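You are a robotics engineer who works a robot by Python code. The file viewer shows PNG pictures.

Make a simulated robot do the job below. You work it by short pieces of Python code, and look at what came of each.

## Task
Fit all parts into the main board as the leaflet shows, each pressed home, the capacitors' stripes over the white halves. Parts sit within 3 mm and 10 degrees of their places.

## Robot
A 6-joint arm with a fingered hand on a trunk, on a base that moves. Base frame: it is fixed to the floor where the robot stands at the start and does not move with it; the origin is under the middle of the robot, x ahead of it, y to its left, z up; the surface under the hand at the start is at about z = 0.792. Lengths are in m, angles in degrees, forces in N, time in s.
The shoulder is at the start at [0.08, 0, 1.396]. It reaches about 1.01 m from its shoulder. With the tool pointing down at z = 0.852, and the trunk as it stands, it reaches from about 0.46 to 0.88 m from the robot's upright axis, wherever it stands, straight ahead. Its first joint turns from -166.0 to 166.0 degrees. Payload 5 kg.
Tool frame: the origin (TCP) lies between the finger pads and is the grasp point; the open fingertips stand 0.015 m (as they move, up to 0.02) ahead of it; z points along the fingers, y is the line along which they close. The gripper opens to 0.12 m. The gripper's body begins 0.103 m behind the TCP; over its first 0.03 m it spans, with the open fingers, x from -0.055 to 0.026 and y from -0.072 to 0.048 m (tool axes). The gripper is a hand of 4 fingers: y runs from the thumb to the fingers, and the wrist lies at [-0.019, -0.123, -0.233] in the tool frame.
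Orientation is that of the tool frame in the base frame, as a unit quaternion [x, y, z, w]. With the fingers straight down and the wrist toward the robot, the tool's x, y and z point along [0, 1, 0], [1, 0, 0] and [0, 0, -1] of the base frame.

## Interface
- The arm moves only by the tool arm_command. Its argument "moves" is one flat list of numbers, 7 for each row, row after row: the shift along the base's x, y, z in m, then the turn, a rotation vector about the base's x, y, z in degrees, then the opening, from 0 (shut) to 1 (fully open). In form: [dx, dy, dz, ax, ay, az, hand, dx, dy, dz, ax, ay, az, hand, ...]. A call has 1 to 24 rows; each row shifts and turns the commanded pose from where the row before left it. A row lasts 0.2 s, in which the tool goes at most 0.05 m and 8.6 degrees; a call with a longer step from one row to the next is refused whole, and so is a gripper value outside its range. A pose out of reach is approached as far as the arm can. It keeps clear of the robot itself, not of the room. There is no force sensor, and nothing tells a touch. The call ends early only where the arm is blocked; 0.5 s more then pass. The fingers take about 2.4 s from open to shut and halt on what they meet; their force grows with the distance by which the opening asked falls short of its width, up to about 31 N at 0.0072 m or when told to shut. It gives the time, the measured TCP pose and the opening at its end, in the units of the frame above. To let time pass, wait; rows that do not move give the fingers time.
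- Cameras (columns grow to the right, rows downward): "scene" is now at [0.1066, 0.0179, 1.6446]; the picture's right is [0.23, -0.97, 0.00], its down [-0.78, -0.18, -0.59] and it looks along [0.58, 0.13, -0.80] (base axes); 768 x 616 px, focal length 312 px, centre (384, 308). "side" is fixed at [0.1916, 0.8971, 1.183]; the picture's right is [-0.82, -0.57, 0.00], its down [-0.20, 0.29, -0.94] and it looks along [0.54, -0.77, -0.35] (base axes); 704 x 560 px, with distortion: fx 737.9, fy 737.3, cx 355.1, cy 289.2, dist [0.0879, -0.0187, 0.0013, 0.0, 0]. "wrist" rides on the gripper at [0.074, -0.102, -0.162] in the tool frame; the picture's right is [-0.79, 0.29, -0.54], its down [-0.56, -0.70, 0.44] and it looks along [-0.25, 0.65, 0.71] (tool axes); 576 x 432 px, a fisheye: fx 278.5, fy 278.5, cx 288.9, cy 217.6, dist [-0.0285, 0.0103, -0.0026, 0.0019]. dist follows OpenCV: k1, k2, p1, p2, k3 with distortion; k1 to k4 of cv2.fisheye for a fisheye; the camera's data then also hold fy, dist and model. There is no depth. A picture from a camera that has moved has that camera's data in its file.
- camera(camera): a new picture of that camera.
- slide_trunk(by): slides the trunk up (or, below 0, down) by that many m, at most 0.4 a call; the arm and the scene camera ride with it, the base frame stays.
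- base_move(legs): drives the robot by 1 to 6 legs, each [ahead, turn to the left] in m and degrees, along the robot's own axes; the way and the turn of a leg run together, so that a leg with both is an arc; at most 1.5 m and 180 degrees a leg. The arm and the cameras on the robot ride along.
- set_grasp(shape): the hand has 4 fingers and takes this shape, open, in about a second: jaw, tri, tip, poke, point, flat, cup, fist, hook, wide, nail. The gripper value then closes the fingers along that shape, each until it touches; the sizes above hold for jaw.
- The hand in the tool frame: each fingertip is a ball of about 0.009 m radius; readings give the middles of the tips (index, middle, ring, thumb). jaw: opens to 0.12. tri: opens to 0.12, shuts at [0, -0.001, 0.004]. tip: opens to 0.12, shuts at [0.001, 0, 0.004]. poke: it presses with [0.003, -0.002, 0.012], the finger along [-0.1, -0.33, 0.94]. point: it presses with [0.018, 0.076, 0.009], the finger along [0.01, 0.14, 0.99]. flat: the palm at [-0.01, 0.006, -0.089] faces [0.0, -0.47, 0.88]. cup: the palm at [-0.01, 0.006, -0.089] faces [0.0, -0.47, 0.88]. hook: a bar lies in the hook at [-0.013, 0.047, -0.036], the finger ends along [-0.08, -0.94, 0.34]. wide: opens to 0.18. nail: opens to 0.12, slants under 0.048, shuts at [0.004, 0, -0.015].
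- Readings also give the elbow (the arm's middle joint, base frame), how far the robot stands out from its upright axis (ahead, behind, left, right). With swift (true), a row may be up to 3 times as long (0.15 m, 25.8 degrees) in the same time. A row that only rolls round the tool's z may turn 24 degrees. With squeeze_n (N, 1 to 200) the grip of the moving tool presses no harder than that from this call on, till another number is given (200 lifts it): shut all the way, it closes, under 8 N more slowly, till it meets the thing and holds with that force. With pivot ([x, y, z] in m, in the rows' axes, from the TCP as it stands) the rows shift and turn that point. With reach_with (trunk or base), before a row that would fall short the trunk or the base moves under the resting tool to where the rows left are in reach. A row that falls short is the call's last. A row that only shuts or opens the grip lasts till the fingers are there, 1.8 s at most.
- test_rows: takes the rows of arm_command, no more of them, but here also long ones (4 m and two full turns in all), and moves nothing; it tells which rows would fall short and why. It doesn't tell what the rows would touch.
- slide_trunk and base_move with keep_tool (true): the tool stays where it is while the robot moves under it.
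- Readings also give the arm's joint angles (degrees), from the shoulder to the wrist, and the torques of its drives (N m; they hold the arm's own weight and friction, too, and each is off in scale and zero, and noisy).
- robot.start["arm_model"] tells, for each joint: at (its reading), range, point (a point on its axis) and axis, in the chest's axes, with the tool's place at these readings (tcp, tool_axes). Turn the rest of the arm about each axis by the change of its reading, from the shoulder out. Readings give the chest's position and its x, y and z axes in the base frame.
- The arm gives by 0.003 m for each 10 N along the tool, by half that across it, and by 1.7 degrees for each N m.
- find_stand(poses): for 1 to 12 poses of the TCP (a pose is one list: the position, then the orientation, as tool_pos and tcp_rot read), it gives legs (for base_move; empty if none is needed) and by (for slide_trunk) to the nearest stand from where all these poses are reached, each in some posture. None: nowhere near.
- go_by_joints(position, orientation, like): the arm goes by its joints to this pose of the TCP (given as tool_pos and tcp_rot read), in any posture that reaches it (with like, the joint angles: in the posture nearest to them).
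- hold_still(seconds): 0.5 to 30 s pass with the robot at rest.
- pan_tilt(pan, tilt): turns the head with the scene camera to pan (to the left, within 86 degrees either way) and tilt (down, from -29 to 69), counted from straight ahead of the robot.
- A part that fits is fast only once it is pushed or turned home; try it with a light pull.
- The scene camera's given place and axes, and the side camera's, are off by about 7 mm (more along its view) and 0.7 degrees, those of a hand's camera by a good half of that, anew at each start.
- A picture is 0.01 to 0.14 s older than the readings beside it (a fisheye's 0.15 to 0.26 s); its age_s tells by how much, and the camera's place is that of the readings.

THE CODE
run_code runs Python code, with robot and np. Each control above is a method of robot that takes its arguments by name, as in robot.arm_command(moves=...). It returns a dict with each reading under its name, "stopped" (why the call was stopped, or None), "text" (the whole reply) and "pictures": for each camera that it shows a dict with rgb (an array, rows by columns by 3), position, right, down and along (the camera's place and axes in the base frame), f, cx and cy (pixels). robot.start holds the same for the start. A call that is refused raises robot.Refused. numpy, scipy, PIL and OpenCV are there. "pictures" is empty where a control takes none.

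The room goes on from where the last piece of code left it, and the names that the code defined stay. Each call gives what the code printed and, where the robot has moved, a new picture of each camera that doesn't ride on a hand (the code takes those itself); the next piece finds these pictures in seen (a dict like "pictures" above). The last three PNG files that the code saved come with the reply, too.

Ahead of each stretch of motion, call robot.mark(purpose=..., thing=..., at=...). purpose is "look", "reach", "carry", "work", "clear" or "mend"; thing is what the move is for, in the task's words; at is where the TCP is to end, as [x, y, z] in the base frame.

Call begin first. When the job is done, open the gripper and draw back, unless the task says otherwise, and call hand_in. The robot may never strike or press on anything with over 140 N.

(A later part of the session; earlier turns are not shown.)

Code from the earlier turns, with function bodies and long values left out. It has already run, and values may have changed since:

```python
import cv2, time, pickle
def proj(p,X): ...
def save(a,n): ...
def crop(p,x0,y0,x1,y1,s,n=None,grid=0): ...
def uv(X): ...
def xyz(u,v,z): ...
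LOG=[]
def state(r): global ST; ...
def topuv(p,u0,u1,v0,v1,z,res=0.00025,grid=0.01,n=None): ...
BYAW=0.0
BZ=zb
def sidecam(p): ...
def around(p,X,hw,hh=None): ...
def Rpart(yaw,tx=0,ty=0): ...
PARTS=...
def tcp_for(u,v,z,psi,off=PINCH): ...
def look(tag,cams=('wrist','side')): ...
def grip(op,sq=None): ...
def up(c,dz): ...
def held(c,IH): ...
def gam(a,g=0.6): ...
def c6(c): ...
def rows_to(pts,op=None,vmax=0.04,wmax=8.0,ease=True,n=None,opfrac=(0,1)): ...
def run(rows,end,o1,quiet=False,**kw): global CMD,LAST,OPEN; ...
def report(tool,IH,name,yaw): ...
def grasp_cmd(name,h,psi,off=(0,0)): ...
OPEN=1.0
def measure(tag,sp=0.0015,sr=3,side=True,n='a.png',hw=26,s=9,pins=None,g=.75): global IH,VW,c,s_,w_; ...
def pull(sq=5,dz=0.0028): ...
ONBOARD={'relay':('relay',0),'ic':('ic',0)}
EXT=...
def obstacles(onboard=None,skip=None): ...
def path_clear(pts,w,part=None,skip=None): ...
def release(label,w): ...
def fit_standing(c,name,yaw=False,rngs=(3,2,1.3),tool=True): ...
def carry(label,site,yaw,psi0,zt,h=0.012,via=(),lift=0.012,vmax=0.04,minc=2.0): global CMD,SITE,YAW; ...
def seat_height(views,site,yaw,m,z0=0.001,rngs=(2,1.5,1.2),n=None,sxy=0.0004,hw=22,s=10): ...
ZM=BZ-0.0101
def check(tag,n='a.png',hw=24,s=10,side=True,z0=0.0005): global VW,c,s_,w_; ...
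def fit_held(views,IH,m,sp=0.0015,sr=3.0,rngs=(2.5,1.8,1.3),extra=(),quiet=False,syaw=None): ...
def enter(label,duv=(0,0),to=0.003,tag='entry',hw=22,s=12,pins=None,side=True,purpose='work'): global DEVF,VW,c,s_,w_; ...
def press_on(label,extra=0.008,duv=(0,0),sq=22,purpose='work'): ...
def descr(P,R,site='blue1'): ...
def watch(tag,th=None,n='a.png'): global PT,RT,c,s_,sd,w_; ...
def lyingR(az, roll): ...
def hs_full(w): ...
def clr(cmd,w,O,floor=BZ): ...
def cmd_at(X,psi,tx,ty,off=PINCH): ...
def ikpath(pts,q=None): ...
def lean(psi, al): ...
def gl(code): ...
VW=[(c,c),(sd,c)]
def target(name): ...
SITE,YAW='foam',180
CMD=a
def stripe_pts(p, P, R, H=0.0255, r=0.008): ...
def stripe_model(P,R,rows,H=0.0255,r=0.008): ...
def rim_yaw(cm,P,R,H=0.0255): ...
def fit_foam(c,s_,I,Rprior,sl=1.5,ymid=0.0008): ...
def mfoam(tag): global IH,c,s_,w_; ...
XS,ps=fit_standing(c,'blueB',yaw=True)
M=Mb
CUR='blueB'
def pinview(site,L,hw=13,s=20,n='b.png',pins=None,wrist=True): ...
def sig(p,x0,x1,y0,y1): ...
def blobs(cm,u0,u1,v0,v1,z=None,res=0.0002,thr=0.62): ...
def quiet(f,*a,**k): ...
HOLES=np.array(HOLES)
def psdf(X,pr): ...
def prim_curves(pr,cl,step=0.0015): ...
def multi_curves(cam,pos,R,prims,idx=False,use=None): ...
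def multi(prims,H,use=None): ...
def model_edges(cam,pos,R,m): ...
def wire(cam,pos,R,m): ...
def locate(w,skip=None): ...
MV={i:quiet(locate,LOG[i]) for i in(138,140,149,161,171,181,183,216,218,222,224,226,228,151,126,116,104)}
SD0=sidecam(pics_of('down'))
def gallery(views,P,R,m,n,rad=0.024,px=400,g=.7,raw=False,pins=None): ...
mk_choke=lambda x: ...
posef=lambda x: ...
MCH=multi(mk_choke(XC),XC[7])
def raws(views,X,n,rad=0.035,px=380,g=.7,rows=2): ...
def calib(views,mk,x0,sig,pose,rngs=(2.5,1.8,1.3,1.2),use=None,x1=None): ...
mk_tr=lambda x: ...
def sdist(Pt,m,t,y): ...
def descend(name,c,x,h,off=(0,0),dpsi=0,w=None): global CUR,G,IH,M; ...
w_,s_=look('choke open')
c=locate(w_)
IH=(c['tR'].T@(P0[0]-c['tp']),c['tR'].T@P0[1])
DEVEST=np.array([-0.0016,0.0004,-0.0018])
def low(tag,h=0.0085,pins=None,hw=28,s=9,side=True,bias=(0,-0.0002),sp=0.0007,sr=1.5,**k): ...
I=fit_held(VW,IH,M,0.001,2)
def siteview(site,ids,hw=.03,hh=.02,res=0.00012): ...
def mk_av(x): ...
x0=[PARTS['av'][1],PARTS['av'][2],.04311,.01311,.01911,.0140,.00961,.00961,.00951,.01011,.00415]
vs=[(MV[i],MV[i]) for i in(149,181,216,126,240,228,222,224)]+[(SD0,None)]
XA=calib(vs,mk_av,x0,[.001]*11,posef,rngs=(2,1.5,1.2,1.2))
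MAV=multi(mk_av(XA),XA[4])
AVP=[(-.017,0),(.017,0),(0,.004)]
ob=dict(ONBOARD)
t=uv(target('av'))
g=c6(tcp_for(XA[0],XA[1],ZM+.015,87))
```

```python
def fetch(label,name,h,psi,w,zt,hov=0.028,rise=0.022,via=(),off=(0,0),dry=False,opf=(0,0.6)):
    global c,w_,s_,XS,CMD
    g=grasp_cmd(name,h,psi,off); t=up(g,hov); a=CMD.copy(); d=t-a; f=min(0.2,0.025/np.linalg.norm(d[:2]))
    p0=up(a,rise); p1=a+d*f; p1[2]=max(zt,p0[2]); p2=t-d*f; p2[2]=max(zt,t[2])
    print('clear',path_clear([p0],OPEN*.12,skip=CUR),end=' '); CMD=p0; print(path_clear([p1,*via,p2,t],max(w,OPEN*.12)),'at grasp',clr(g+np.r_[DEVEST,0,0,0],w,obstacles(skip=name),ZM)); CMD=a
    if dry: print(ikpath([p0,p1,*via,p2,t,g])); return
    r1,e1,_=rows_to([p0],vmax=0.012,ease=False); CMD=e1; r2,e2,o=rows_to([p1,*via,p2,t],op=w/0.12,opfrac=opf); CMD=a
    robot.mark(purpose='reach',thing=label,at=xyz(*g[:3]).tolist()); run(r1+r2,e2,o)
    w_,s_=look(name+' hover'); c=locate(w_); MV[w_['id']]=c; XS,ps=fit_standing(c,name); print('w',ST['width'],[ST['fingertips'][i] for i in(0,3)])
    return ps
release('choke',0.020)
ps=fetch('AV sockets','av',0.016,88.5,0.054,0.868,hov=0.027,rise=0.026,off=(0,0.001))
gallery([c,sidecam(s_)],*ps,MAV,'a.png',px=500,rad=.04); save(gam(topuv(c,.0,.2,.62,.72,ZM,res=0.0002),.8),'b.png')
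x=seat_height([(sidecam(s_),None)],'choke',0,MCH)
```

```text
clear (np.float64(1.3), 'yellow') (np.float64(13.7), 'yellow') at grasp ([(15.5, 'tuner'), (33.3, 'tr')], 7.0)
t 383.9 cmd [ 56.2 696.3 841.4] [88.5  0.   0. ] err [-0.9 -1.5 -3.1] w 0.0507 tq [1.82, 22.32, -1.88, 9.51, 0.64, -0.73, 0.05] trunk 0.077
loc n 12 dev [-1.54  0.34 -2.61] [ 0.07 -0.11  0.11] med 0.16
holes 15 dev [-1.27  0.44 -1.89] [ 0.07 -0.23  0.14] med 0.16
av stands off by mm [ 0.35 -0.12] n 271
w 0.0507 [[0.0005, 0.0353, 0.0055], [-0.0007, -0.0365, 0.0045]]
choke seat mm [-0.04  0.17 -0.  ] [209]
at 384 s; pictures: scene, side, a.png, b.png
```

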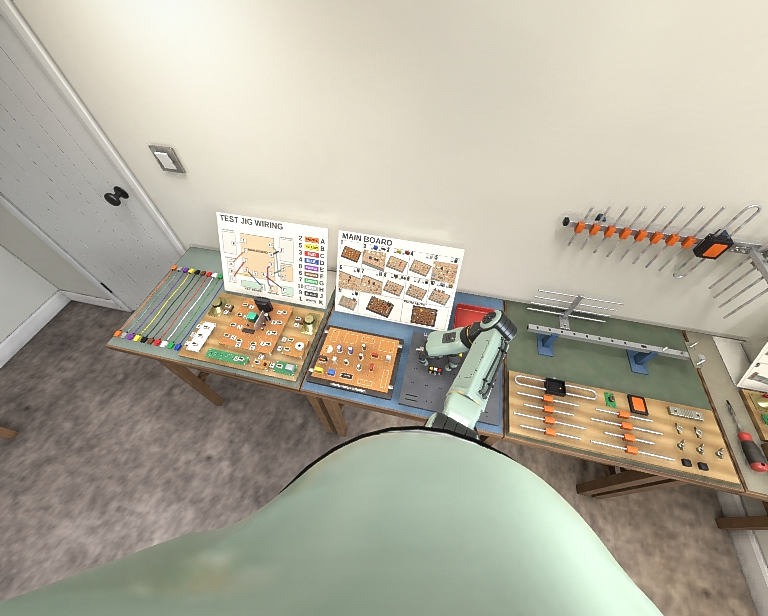

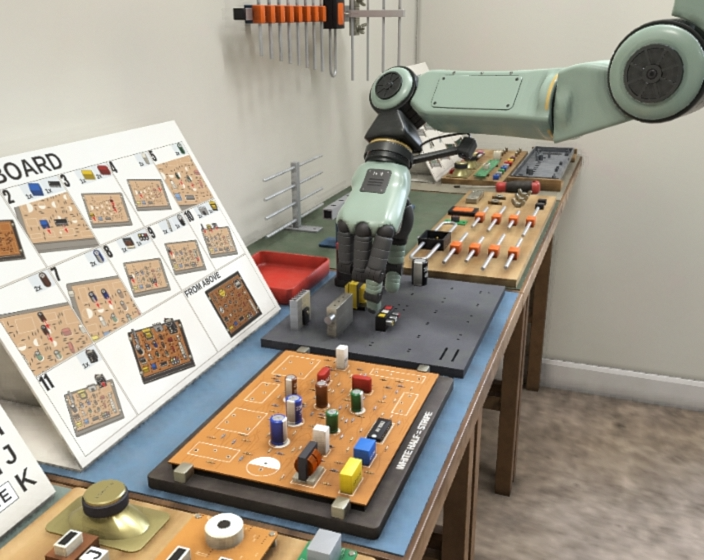

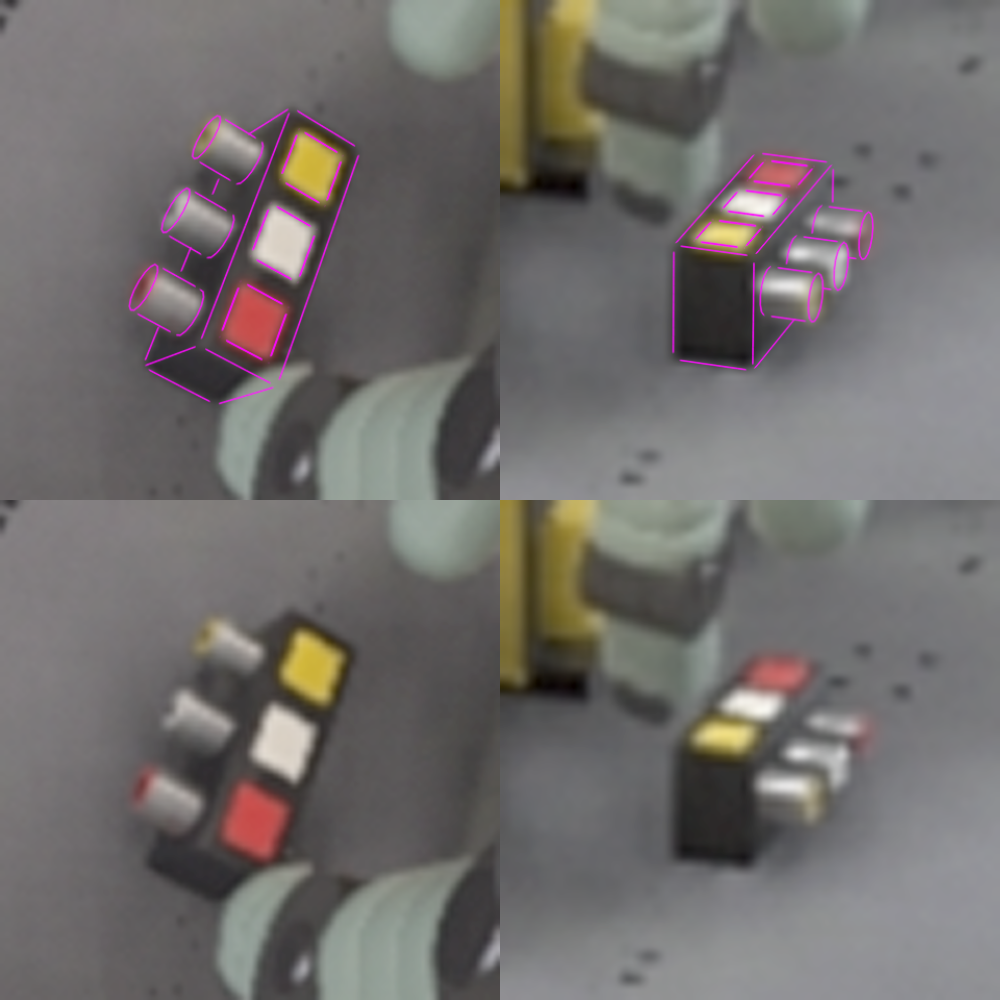

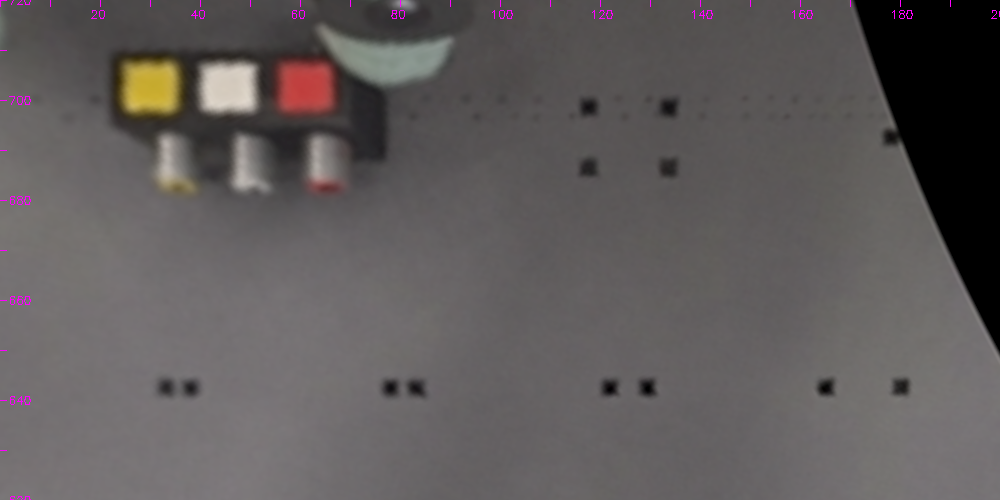

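```python
b=blobs(c,-.03,.25,.575,.72); HOLES=np.vstack([HOLES]+[x for x in b if np.linalg.norm(HOLES-x,axis=1).min()>0.003]); print(len(HOLES))
descend('av',c,XS,0.0162,off=(0,0.0006)); grip(0,12); print(ST['fingertips'],IH[0]*1e3)
IH=(IH[0]+[0,0,-0.001],IH[1])
carry('AV sockets','av',0,88.5,0.853,h=0.012)
measure('av above',pins=AVP,hw=40,s=6); print(IH[0]*1e3)
```

```text
32
clear ([(15.9, 'tuner'), (33.8, 'tr')], 7.2)
t 385.4 cmd [ 56.2 695.7 814.7] [88.5  0.   0. ] err [-0.7 -0.7 -1.4] w 0.0507 tq [1.92, 21.91, -2.03, 9.28, 0.67, -0.87, 0.04] trunk 0.077
t 386.7 cmd [ 56.2 695.7 814.7] [88.5  0.   0. ] err [-0.8 -0.9 -1.3] w 0.0393 tq [2.09, 22.51, -1.68, 9.13, 0.72, -0.86, 0.07] trunk 0.077
[[-0.0002, 0.0283, 0.0052], [-0.0114, -0.0049, -0.0634], [-0.0328, -0.0081, -0.0719], [0.0005, -0.03, 0.0032]] [ 1.69979439 -0.81570617 20.2       ]
clear (np.float64(15.2), 'redB/part') seated (np.float64(0.004888855771778531), 'ic')
t 389.3 cmd [-155.3  605.6  835.7] [88.6  0.   0. ] err [-0.7  0.4 -4.2] w 0.039 tq [2.59, 16.04, -2.02, 10.36, 0.9, -0.28, 0.0] trunk 0.077
loc n 11 dev [-1.89  1.02 -2.46] [ 0.04 -0.04  0.1 ] med 0.12
w 0.039 [[-0.0002, 0.0283, 0.0052], [0.0004, -0.0288, 0.0026]]
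fit: shift mm(tool) [ 0.77 -0.02  0.44] rot deg(tool) [ 1.  -1.4  0.1] sd rot [0.3 0.3 0.1] n/med [(251, 0.2), (191, 0.27)]
av foot off mm (u,v,z) [-0.02  0.2  10.9 ] yaw off 0.0 lean of axis to u,v deg [-1.  -1.4]
[ 2.13636235 -1.07708135 19.6359172 ]
at 390 s; pictures: scene, side, a.png
```

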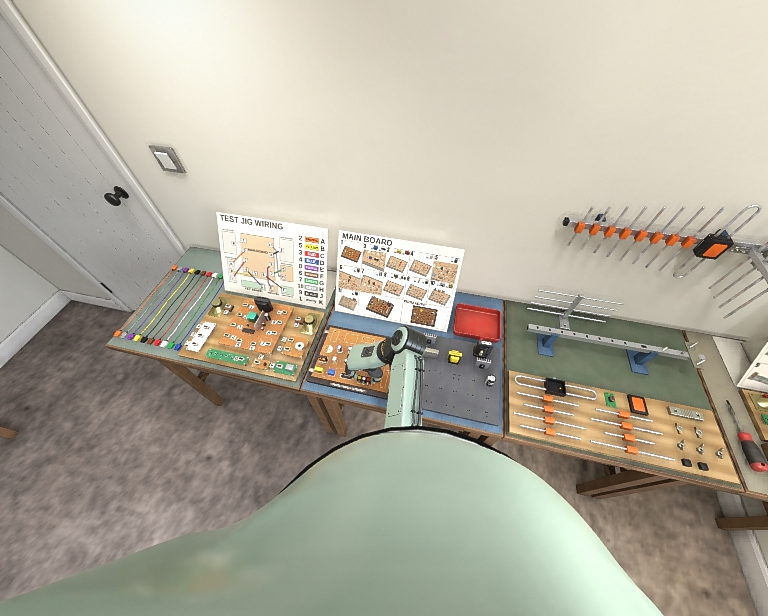

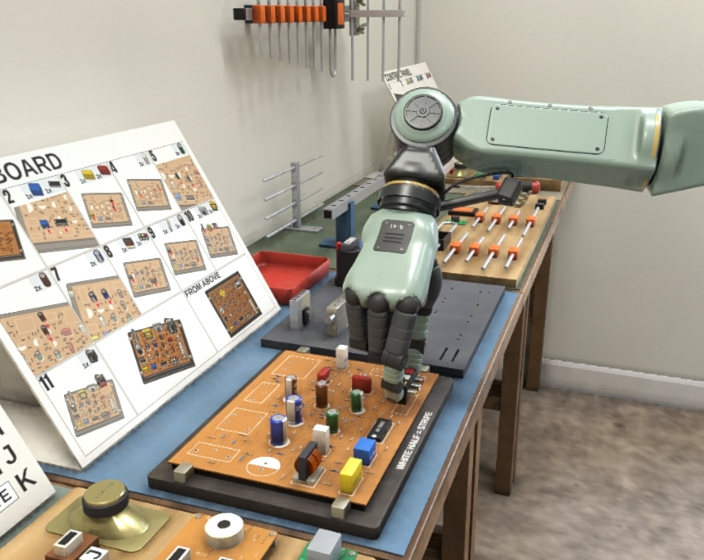

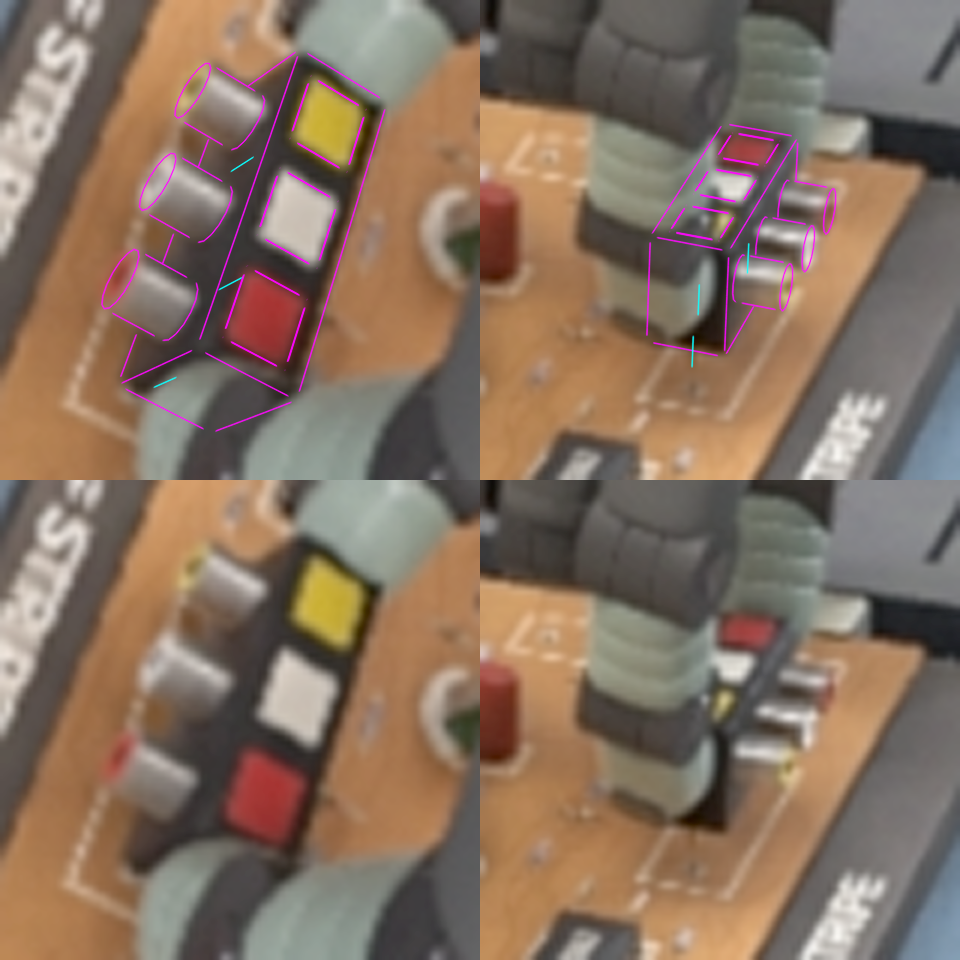

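```python
d,yw,ln=low('av',pins=AVP,hw=40,s=6,gt=0.9); pinview('av',[s_],hw=28,s=11)
if np.abs(d[:2]).max()<0.001 and abs(yw)<1:
    d,load=enter('AV sockets',duv=-0.8*d[:2]+[0,-0.0002],to=0.0022,pins=AVP,hw=40,s=6); pinview('av',[s_],hw=28,s=11,n='c.png')
```

```text
t 390.3 cmd [-154.9  605.6  833.2] [88.6 -1.2  0.9] err [-1.   0.2 -1.8] w 0.039 tq [2.44, 16.32, -2.04, 9.93, 0.95, -0.38, 0.04] trunk 0.077
loc n 10 dev [-1.46  0.71 -1.89] [-0.01 -0.06  0.13] med 0.17
w 0.039 [[-0.0002, 0.0283, 0.0052], [0.0004, -0.0288, 0.0026]]
fit: shift mm(tool) [-0.04  0.22  0.32] rot deg(tool) [-0.1  0.6 -0. ] sd rot [0.3 0.3 0.1] n/med [(254, 0.2), (182, 0.31)]
av foot off mm (u,v,z) [ 0.2  -0.64  8.75] yaw off 0.1 lean of axis to u,v deg [-0.   0.5]
t 391.6 cmd [-155.1  605.9  826.7] [88.6 -1.2  0.9] err [-1.3  1.5 -1.4] w 0.039 tq [2.16, 14.45, -1.91, 7.9, 0.31, -0.27, -0.07] trunk 0.077
loc n 10 dev [-1.35  1.84  0.14] [ 0.1  -0.05  0.08] med 0.15
fit: shift mm(tool) [ 0.01  0.02 -0.44] rot deg(tool) [-0.1  1.2  0. ] sd rot [0.3 0.3 0.1] n/med [(251, 0.18), (191, 0.25)]
av foot off mm (u,v,z) [0.1  0.54 4.67] yaw off -0.0 lean of axis to u,v deg [0.1 1.6]
load ~ 6.8 [[-0.0002, 0.0283, 0.0052], [0.0004, -0.0288, 0.0026]]
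at 392 s; pictures: scene, side, b.png, a.png, c.png
```

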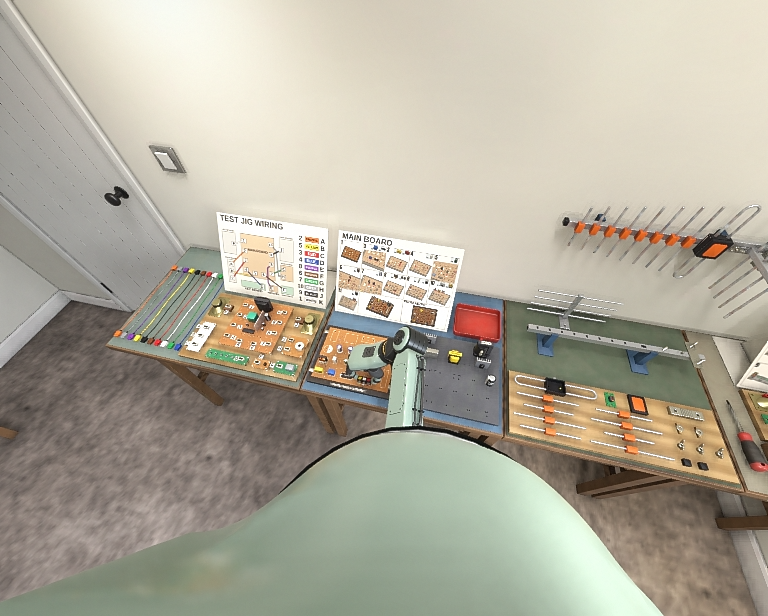

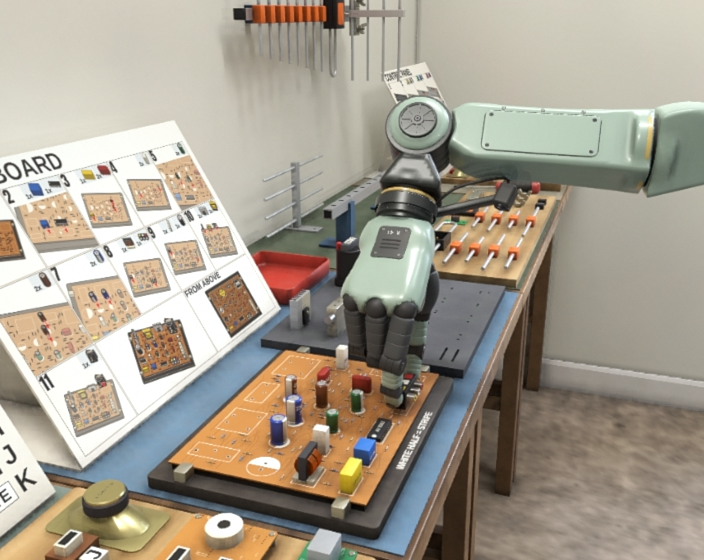

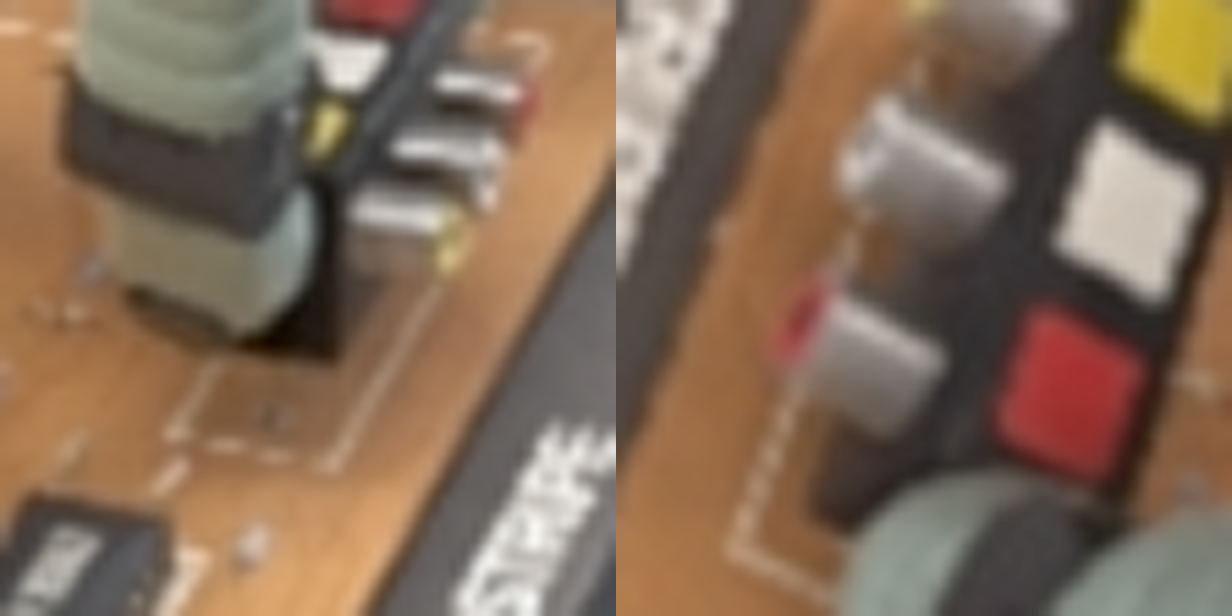

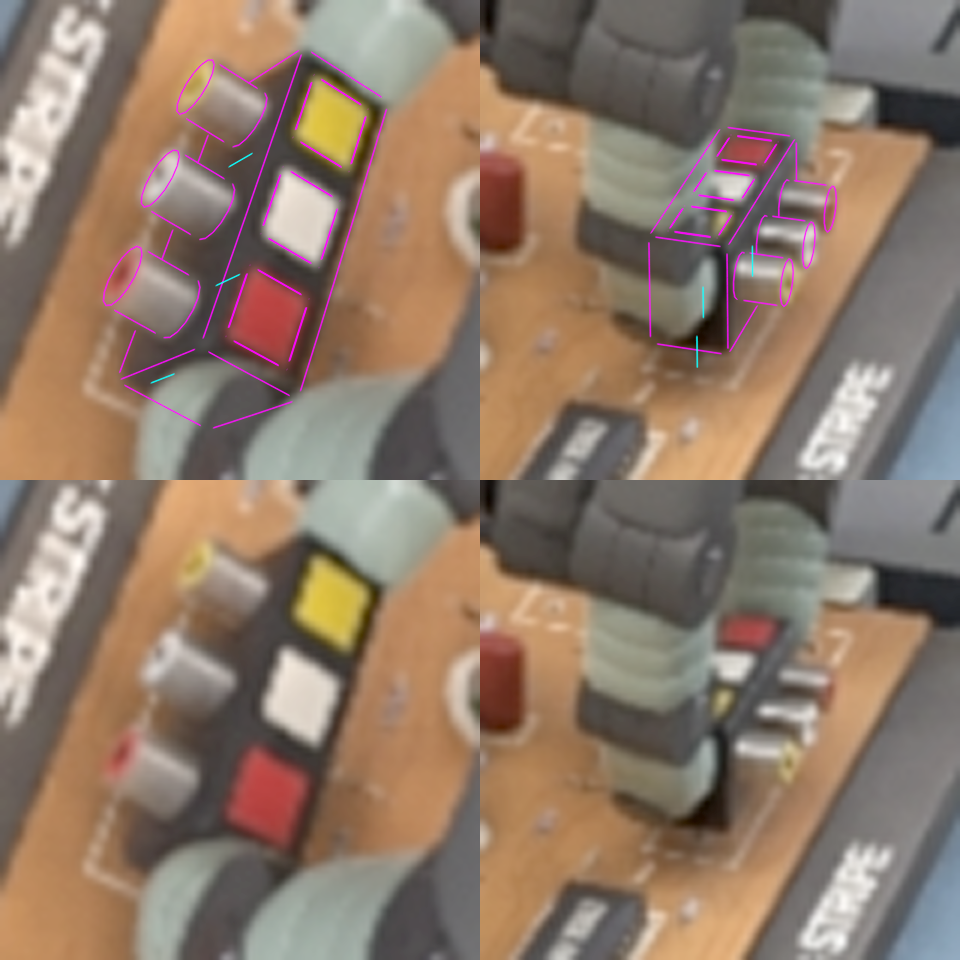

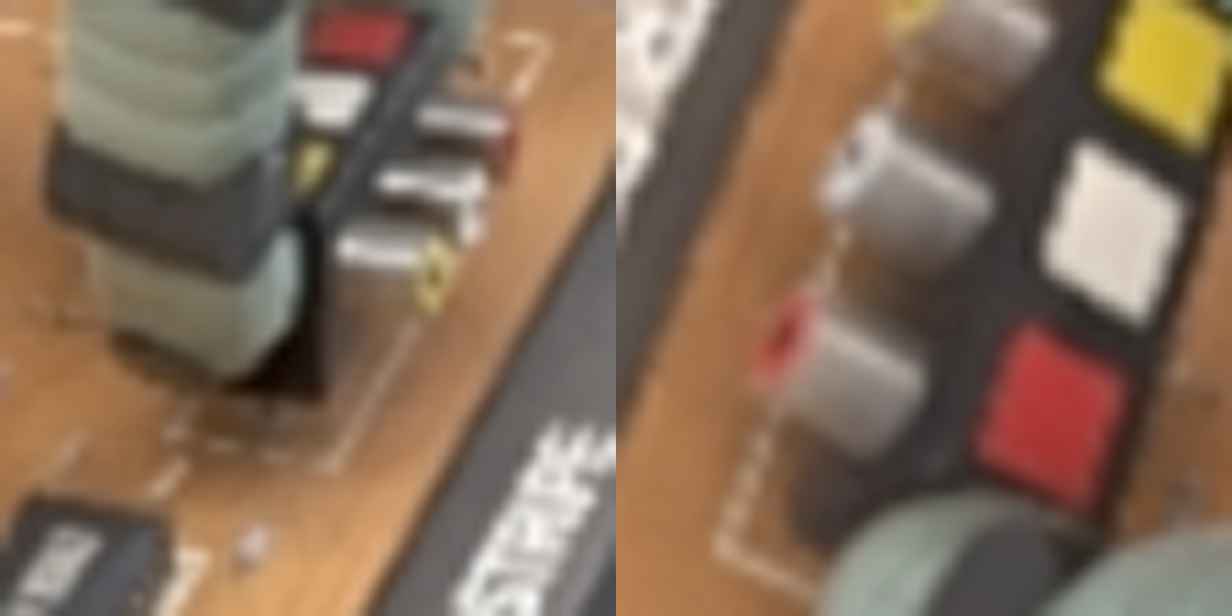

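```python
def home(label,tag,duv=(0,0),extra=0.008,sq=22,hw=28,s=9,side=True,tol=0.0008):
    press_on(label,extra=extra,duv=duv,sq=sq)
    x=check(tag+' pressed',n='b.png',hw=hw,s=s,side=side); print([ST['fingertips'][i] for i in(0,3)])
    I=(c['tR'].T@(target(SITE)+xyz(*x)-c['tp']),c['tR'].T@Rpart(YAW+BYAW)); I=fit_held(VW if side else VW[:1],I,M,0.001,2); d,yw,ln=report(c,I,SITE,YAW)
    if d[2]>tol or x[2]>tol or uv(held(c,IH)[0]-target(SITE))[2]>0.001: print('NOT DOWN'); return
    pull(); check(tag+' pulled',n='c.png',hw=hw,s=s,side=side)
home('AV sockets','av',duv=(0,-0.001),hw=40,s=6)
```

```text
t 393.2 cmd [-155.1  604.9  816.5] [88.6 -1.2  0.9] err [-0.7  1.5  4.4] w 0.0388 tq [1.82, 10.26, -1.98, 5.01, -1.06, -0.02, -0.2] trunk 0.077
loc n 10 dev [-1.52  2.44  5.37] [ 0.11 -0.09  0.11] med 0.22
w 0.0388 load N ~ 24.2 tool over board 19.2 foot if unmoved [-0.   0.4 -0.7]
av seat mm [-0.2   0.27  0.25] [241, 192]
[[-0.0007, 0.0262, 0.0045], [0.0008, -0.0289, 0.0032]]
fit: shift mm(tool) [-0.01  0.05  0.08] rot deg(tool) [0.  0.4 0. ] sd rot [0.2 0.2 0.1] n/med [(244, 0.16), (193, 0.32)]
av foot off mm (u,v,z) [-0.24  0.17  0.17] yaw off -0.0 lean of axis to u,v deg [-0.   0.4]
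t 395.4 cmd [-155.1  604.9  827.1] [88.6 -1.2  0.9] err [-0.1  2.2 -3.4] w 0.0375 tq [2.58, 17.72, -1.9, 11.02, 1.32, -0.49, 0.13] trunk 0.077
loc n 10 dev [-1.72  2.18 -3.35] [-0.01 -0.05  0.14] med 0.18
w 0.0372 load N ~ -4.9 tool over board 21.1 foot if unmoved [-0.2  0.1  1.2]
av seat mm [0.1  0.04 0.32] [264, 185]
at 396 s; pictures: scene, side, b.png, c.png
```

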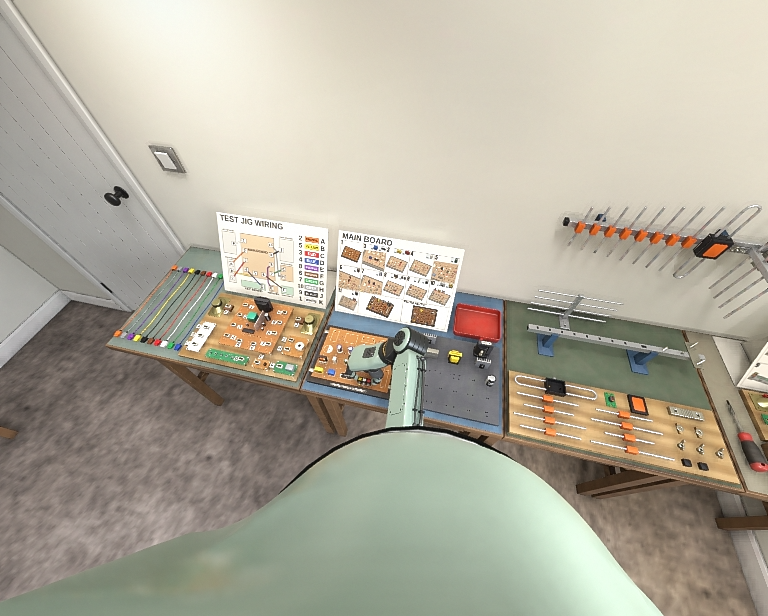

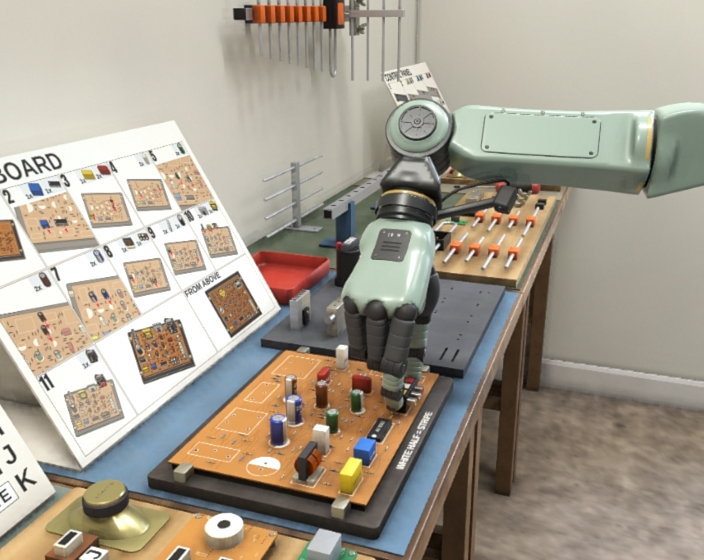

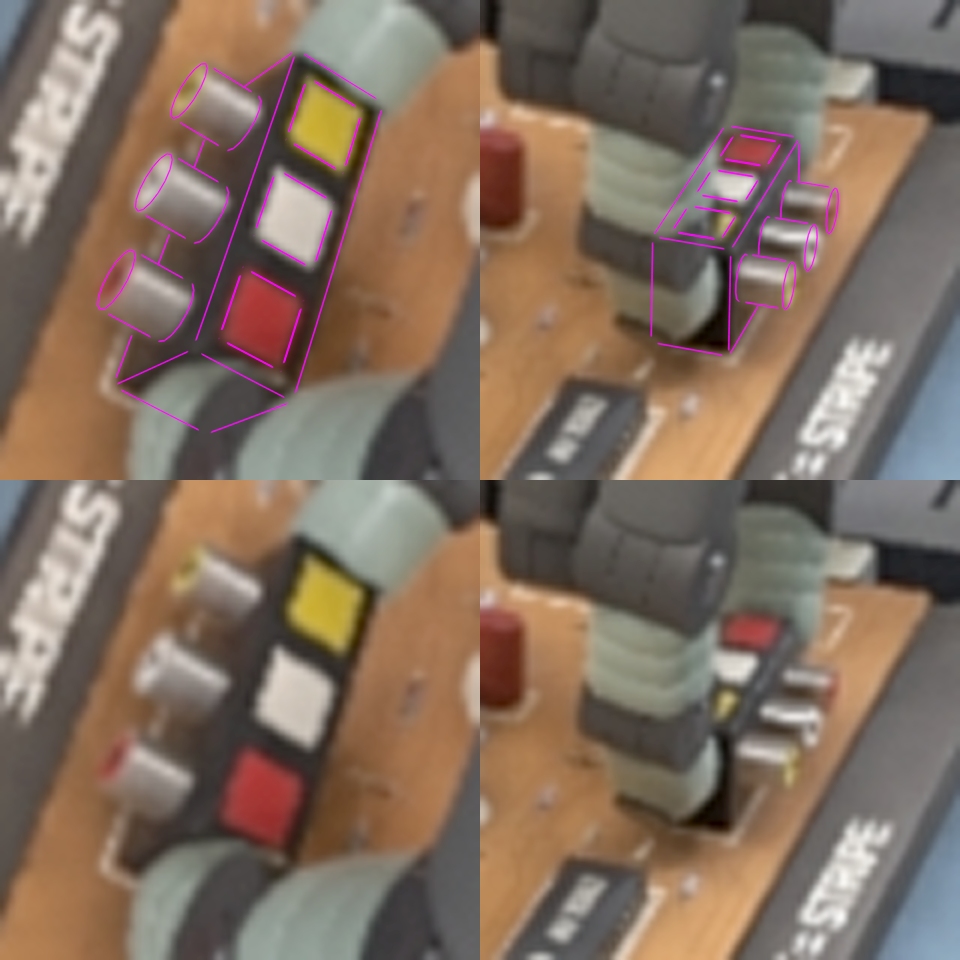

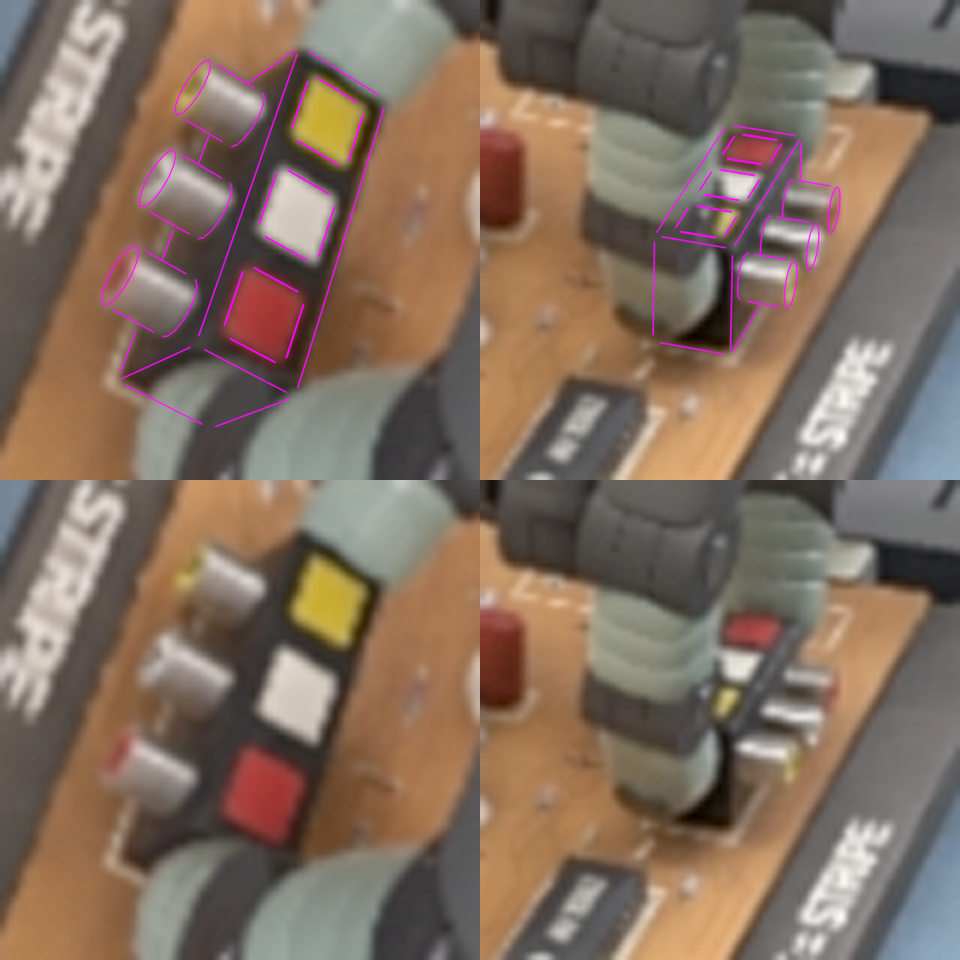

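```python
print([(k,MV[k]['tag']) for k in MV])
save(siteview('tuner',(128,151,141,130),hw=.016,hh=.04,res=0.00013),'a.png')
raws([MV[149],MV[181],MV[171],MV[216],MV[126],MV[218],MV[222],SD0],xyz(PARTS['tuner'][1],PARTS['tuner'][2],ZM+.02),'b.png',rad=.05)
p=LOG[222]; save(gam(crop(p,225,60,315,150,9),1.0),'c.png')
```

```text
[(138, 'greenB hover'), (140, 'pre'), (149, 'brownA hover'), (161, 'brownB hover'), (171, 'blueA hover'), (181, 'blueB hover'), (183, 'pre'), (216, 'laid'), (218, 'tilted'), (222, 'foam hover'), (224, 'foam low'), (226, 'foam entry'), (228, 'regrip2'), (151, 'brown2 transit'), (126, 'greenA hover'), (116, 'whiteB hover'), (104, 'whiteA hover'), (240, 'choke hover'), (254, 'av hover')]
at 396 s; pictures: a.png, b.png, c.png
```

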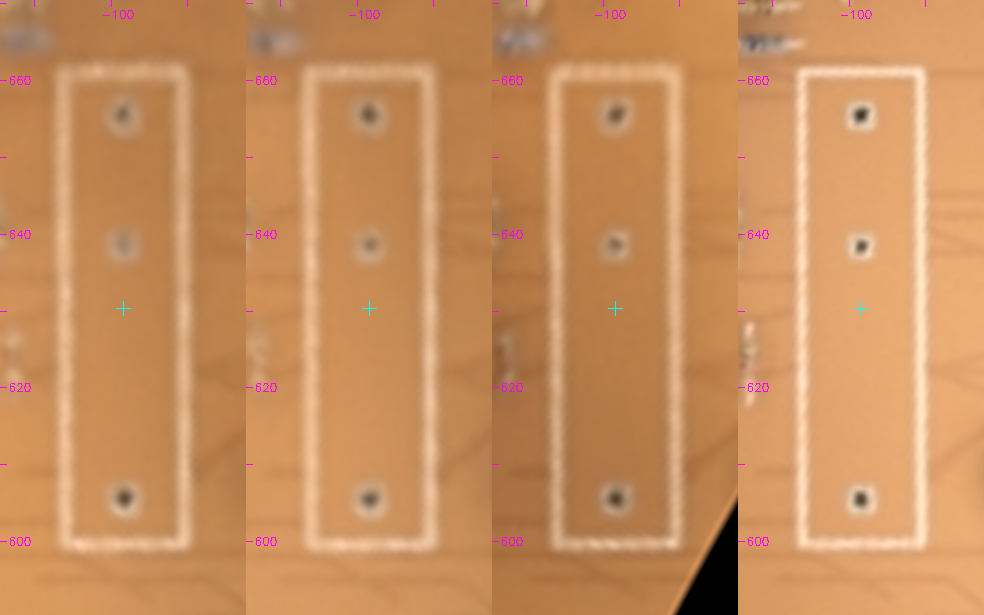

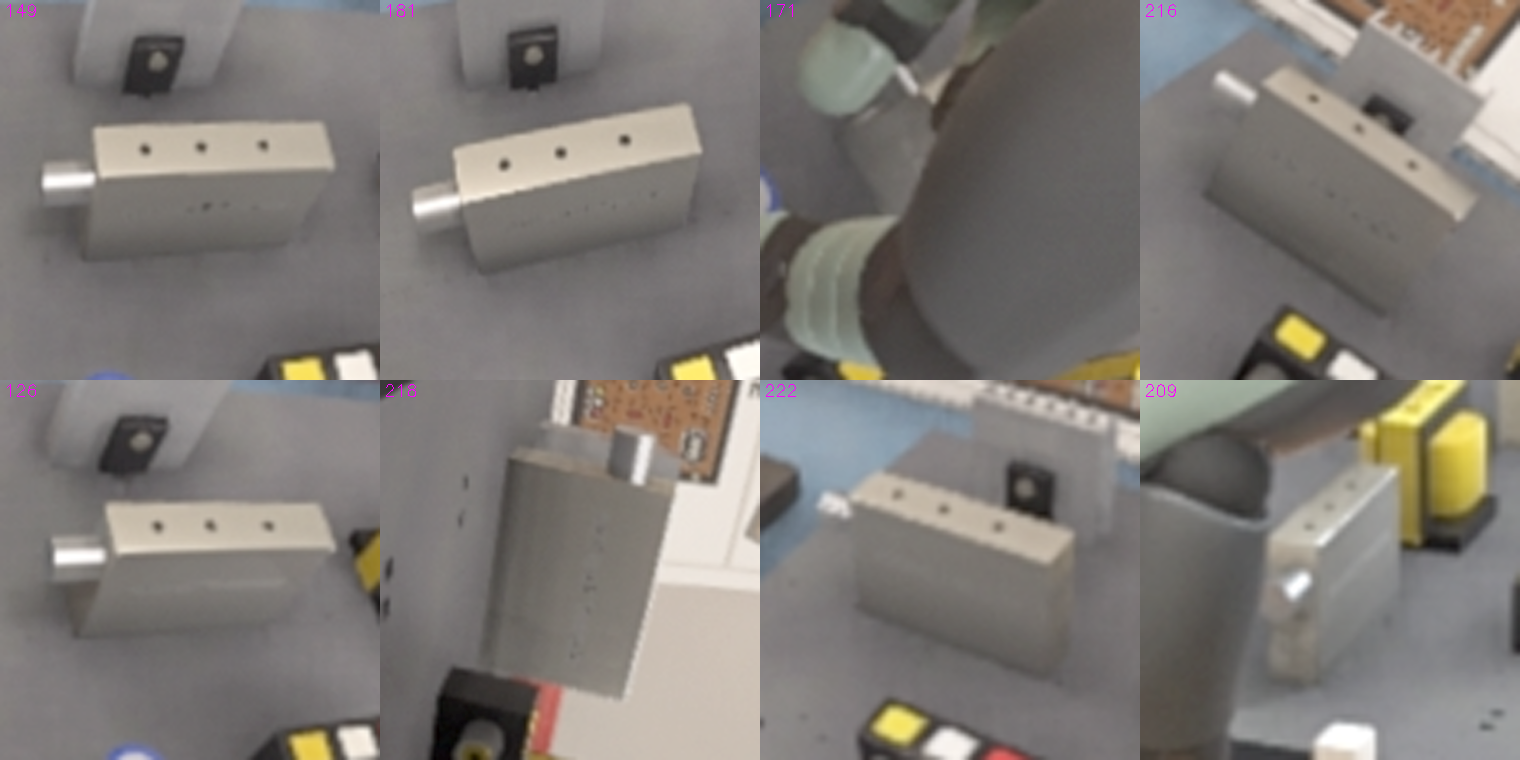

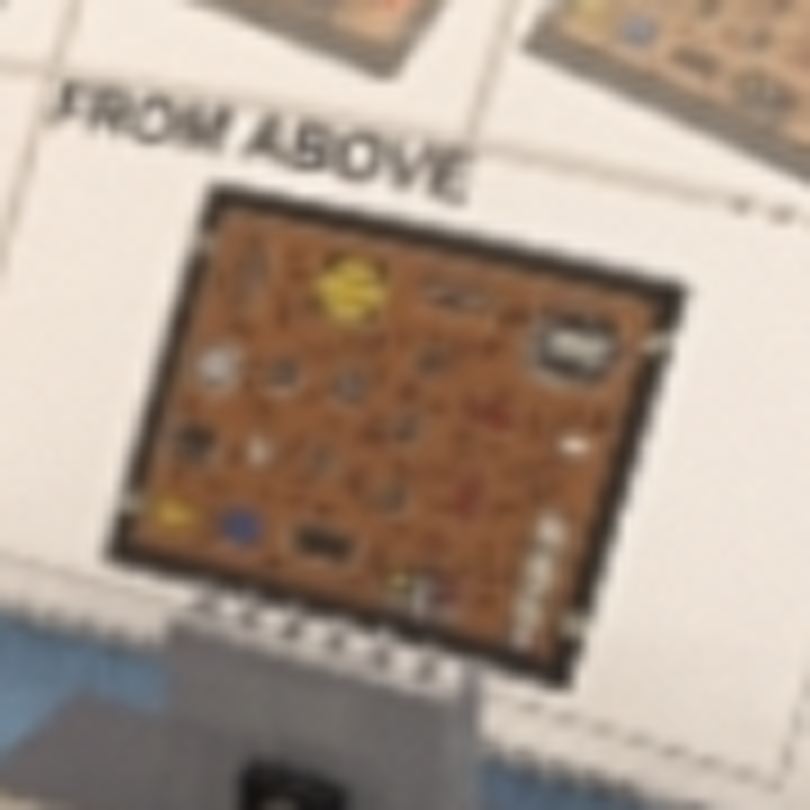

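```python
import inspect
X=xyz(.024,.748,ZM+.02)
raws([MV[i] for i in (149,181,216,126,218,222,254,240)],X,'a.png',rad=.052,px=420)
im=gam(crop(SD0,*around(SD0,X,40),10),.7); save(im,'b.png')
for i in MV: print(i,(uv(MV[i]['position'])).round(3), proj(MV[i],X).round(0))
```

```text
138 [0.105 0.628 1.002] [  2. 196.]
140 [0.106 0.627 0.975] [ -8. 175.]
149 [-0.04   0.628  1.006] [172. 185.]
161 [0.171 0.575 1.006] [231. 134.]
171 [-0.027  0.574  1.005] [325. 292.]
181 [0.004 0.645 1.006] [106. 207.]
183 [0.005 0.641 0.978] [104. 182.]
216 [0.051 0.521 0.969] [242. 107.]
218 [-0.063  0.529  0.822] [351.  85.]
222 [0.155 0.551 1.004] [239. 171.]
224 [0.149 0.559 1.006] [228. 164.]
226 [0.149 0.559 1.001] [227. 161.]
228 [0.003 0.643 0.977] [107. 183.]
151 [-0.103  0.547  1.023] [363. 324.]
126 [-0.084  0.628  1.003] [218. 181.]
116 [0.092 0.502 1.005] [199. 100.]
104 [-0.089  0.552  1.004] [322. 217.]
240 [0.044 0.605 1.003] [188. 181.]
254 [0.149 0.619 1.   ] [327. 287.]
at 396 s; pictures: a.png, b.png
```

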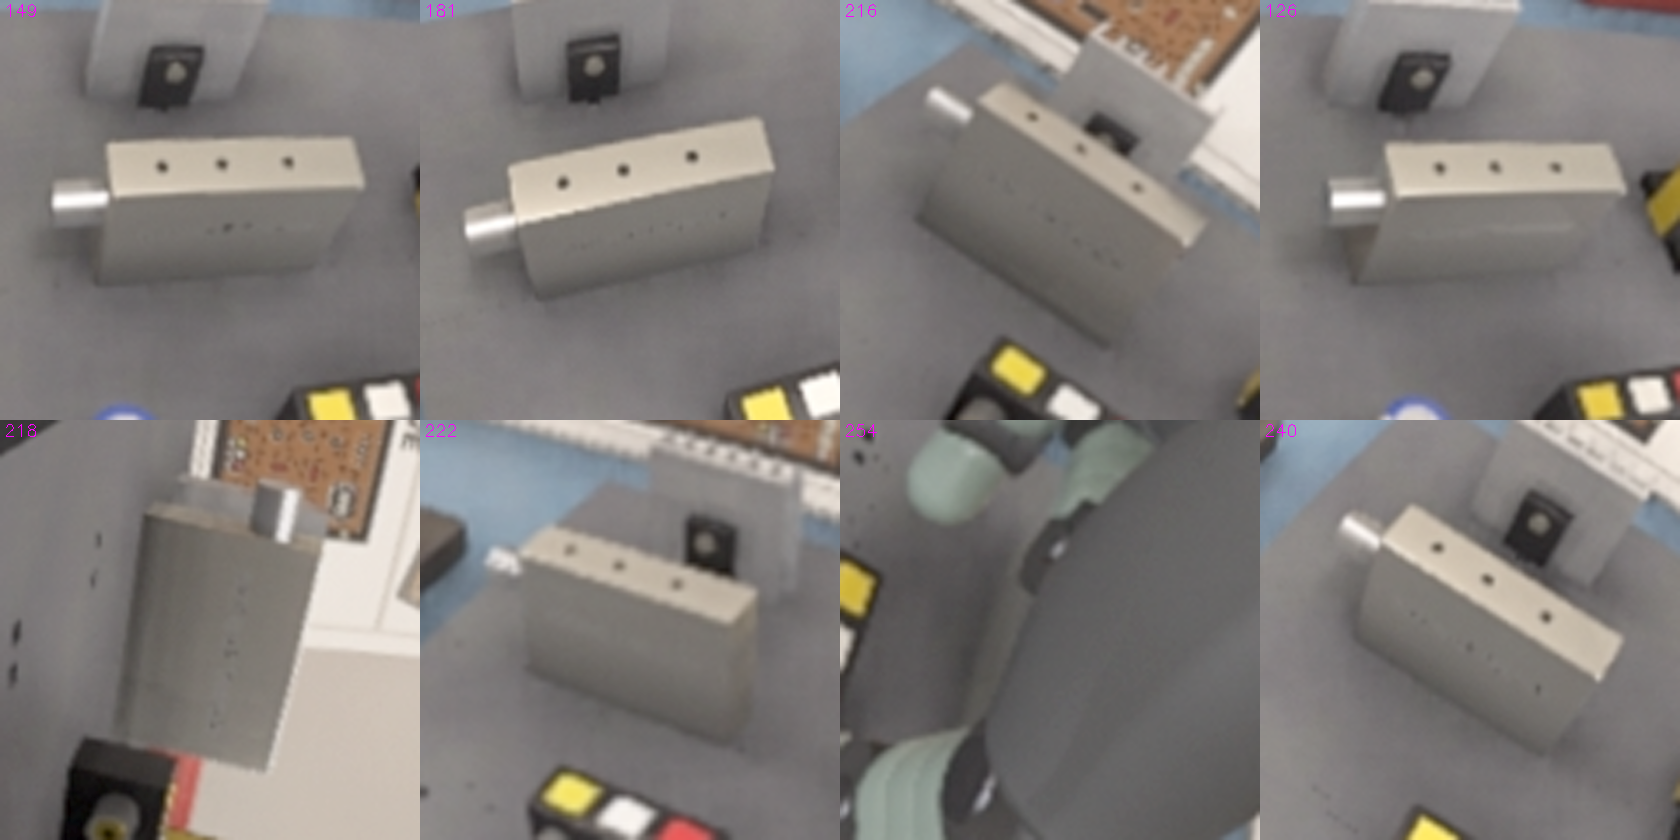

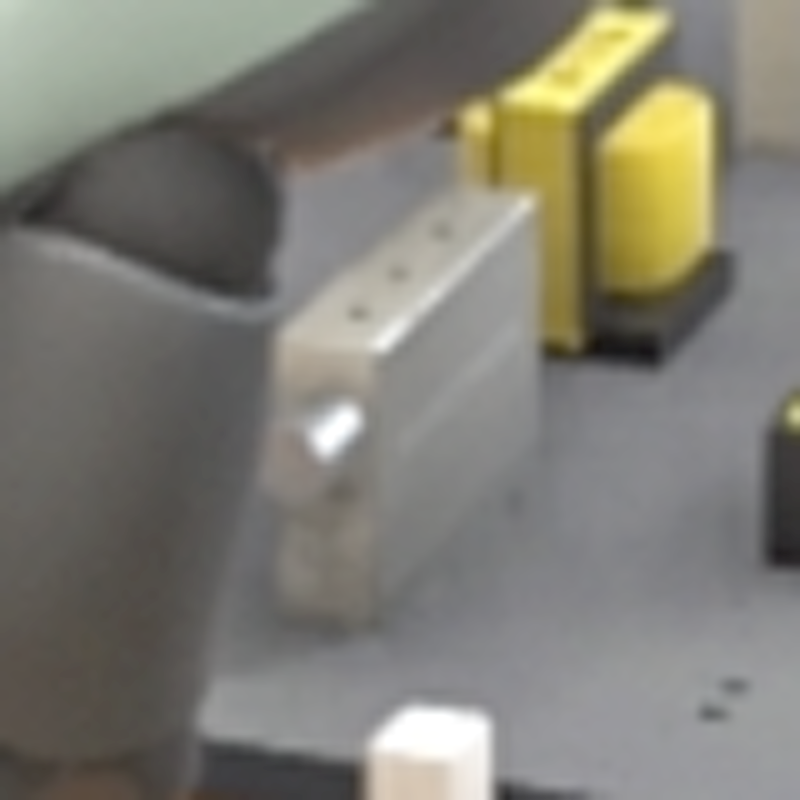

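```python
mk=lambda x:[('b',0,0,0,x[2],x[3],x[4])]
posef=lambda x:(xyz(x[0],x[1],ZM),Rpart(0))
vs=[(MV[i],MV[i]) for i in (149,181,216,126,218,222,240,183)]+[(SD0,None)]
XU=calib(vs,mk,[.024,.7475,.059,.013,.040],[.003]*5,posef,rngs=(3,2,1.5,1.2,1.2))
mU=('box',*XU[2:5])
gallery([MV[i] for i in (149,181,218,222)]+[SD0],*posef(XU),mU,'a.png',rad=.042,px=380)
```

```text
[ 25.5  747.81  59.76  14.17  39.66] [168, 175, 154, 151, 143, 166, 165, 165, 165] med 0.47
at 396 s; pictures: a.png
```

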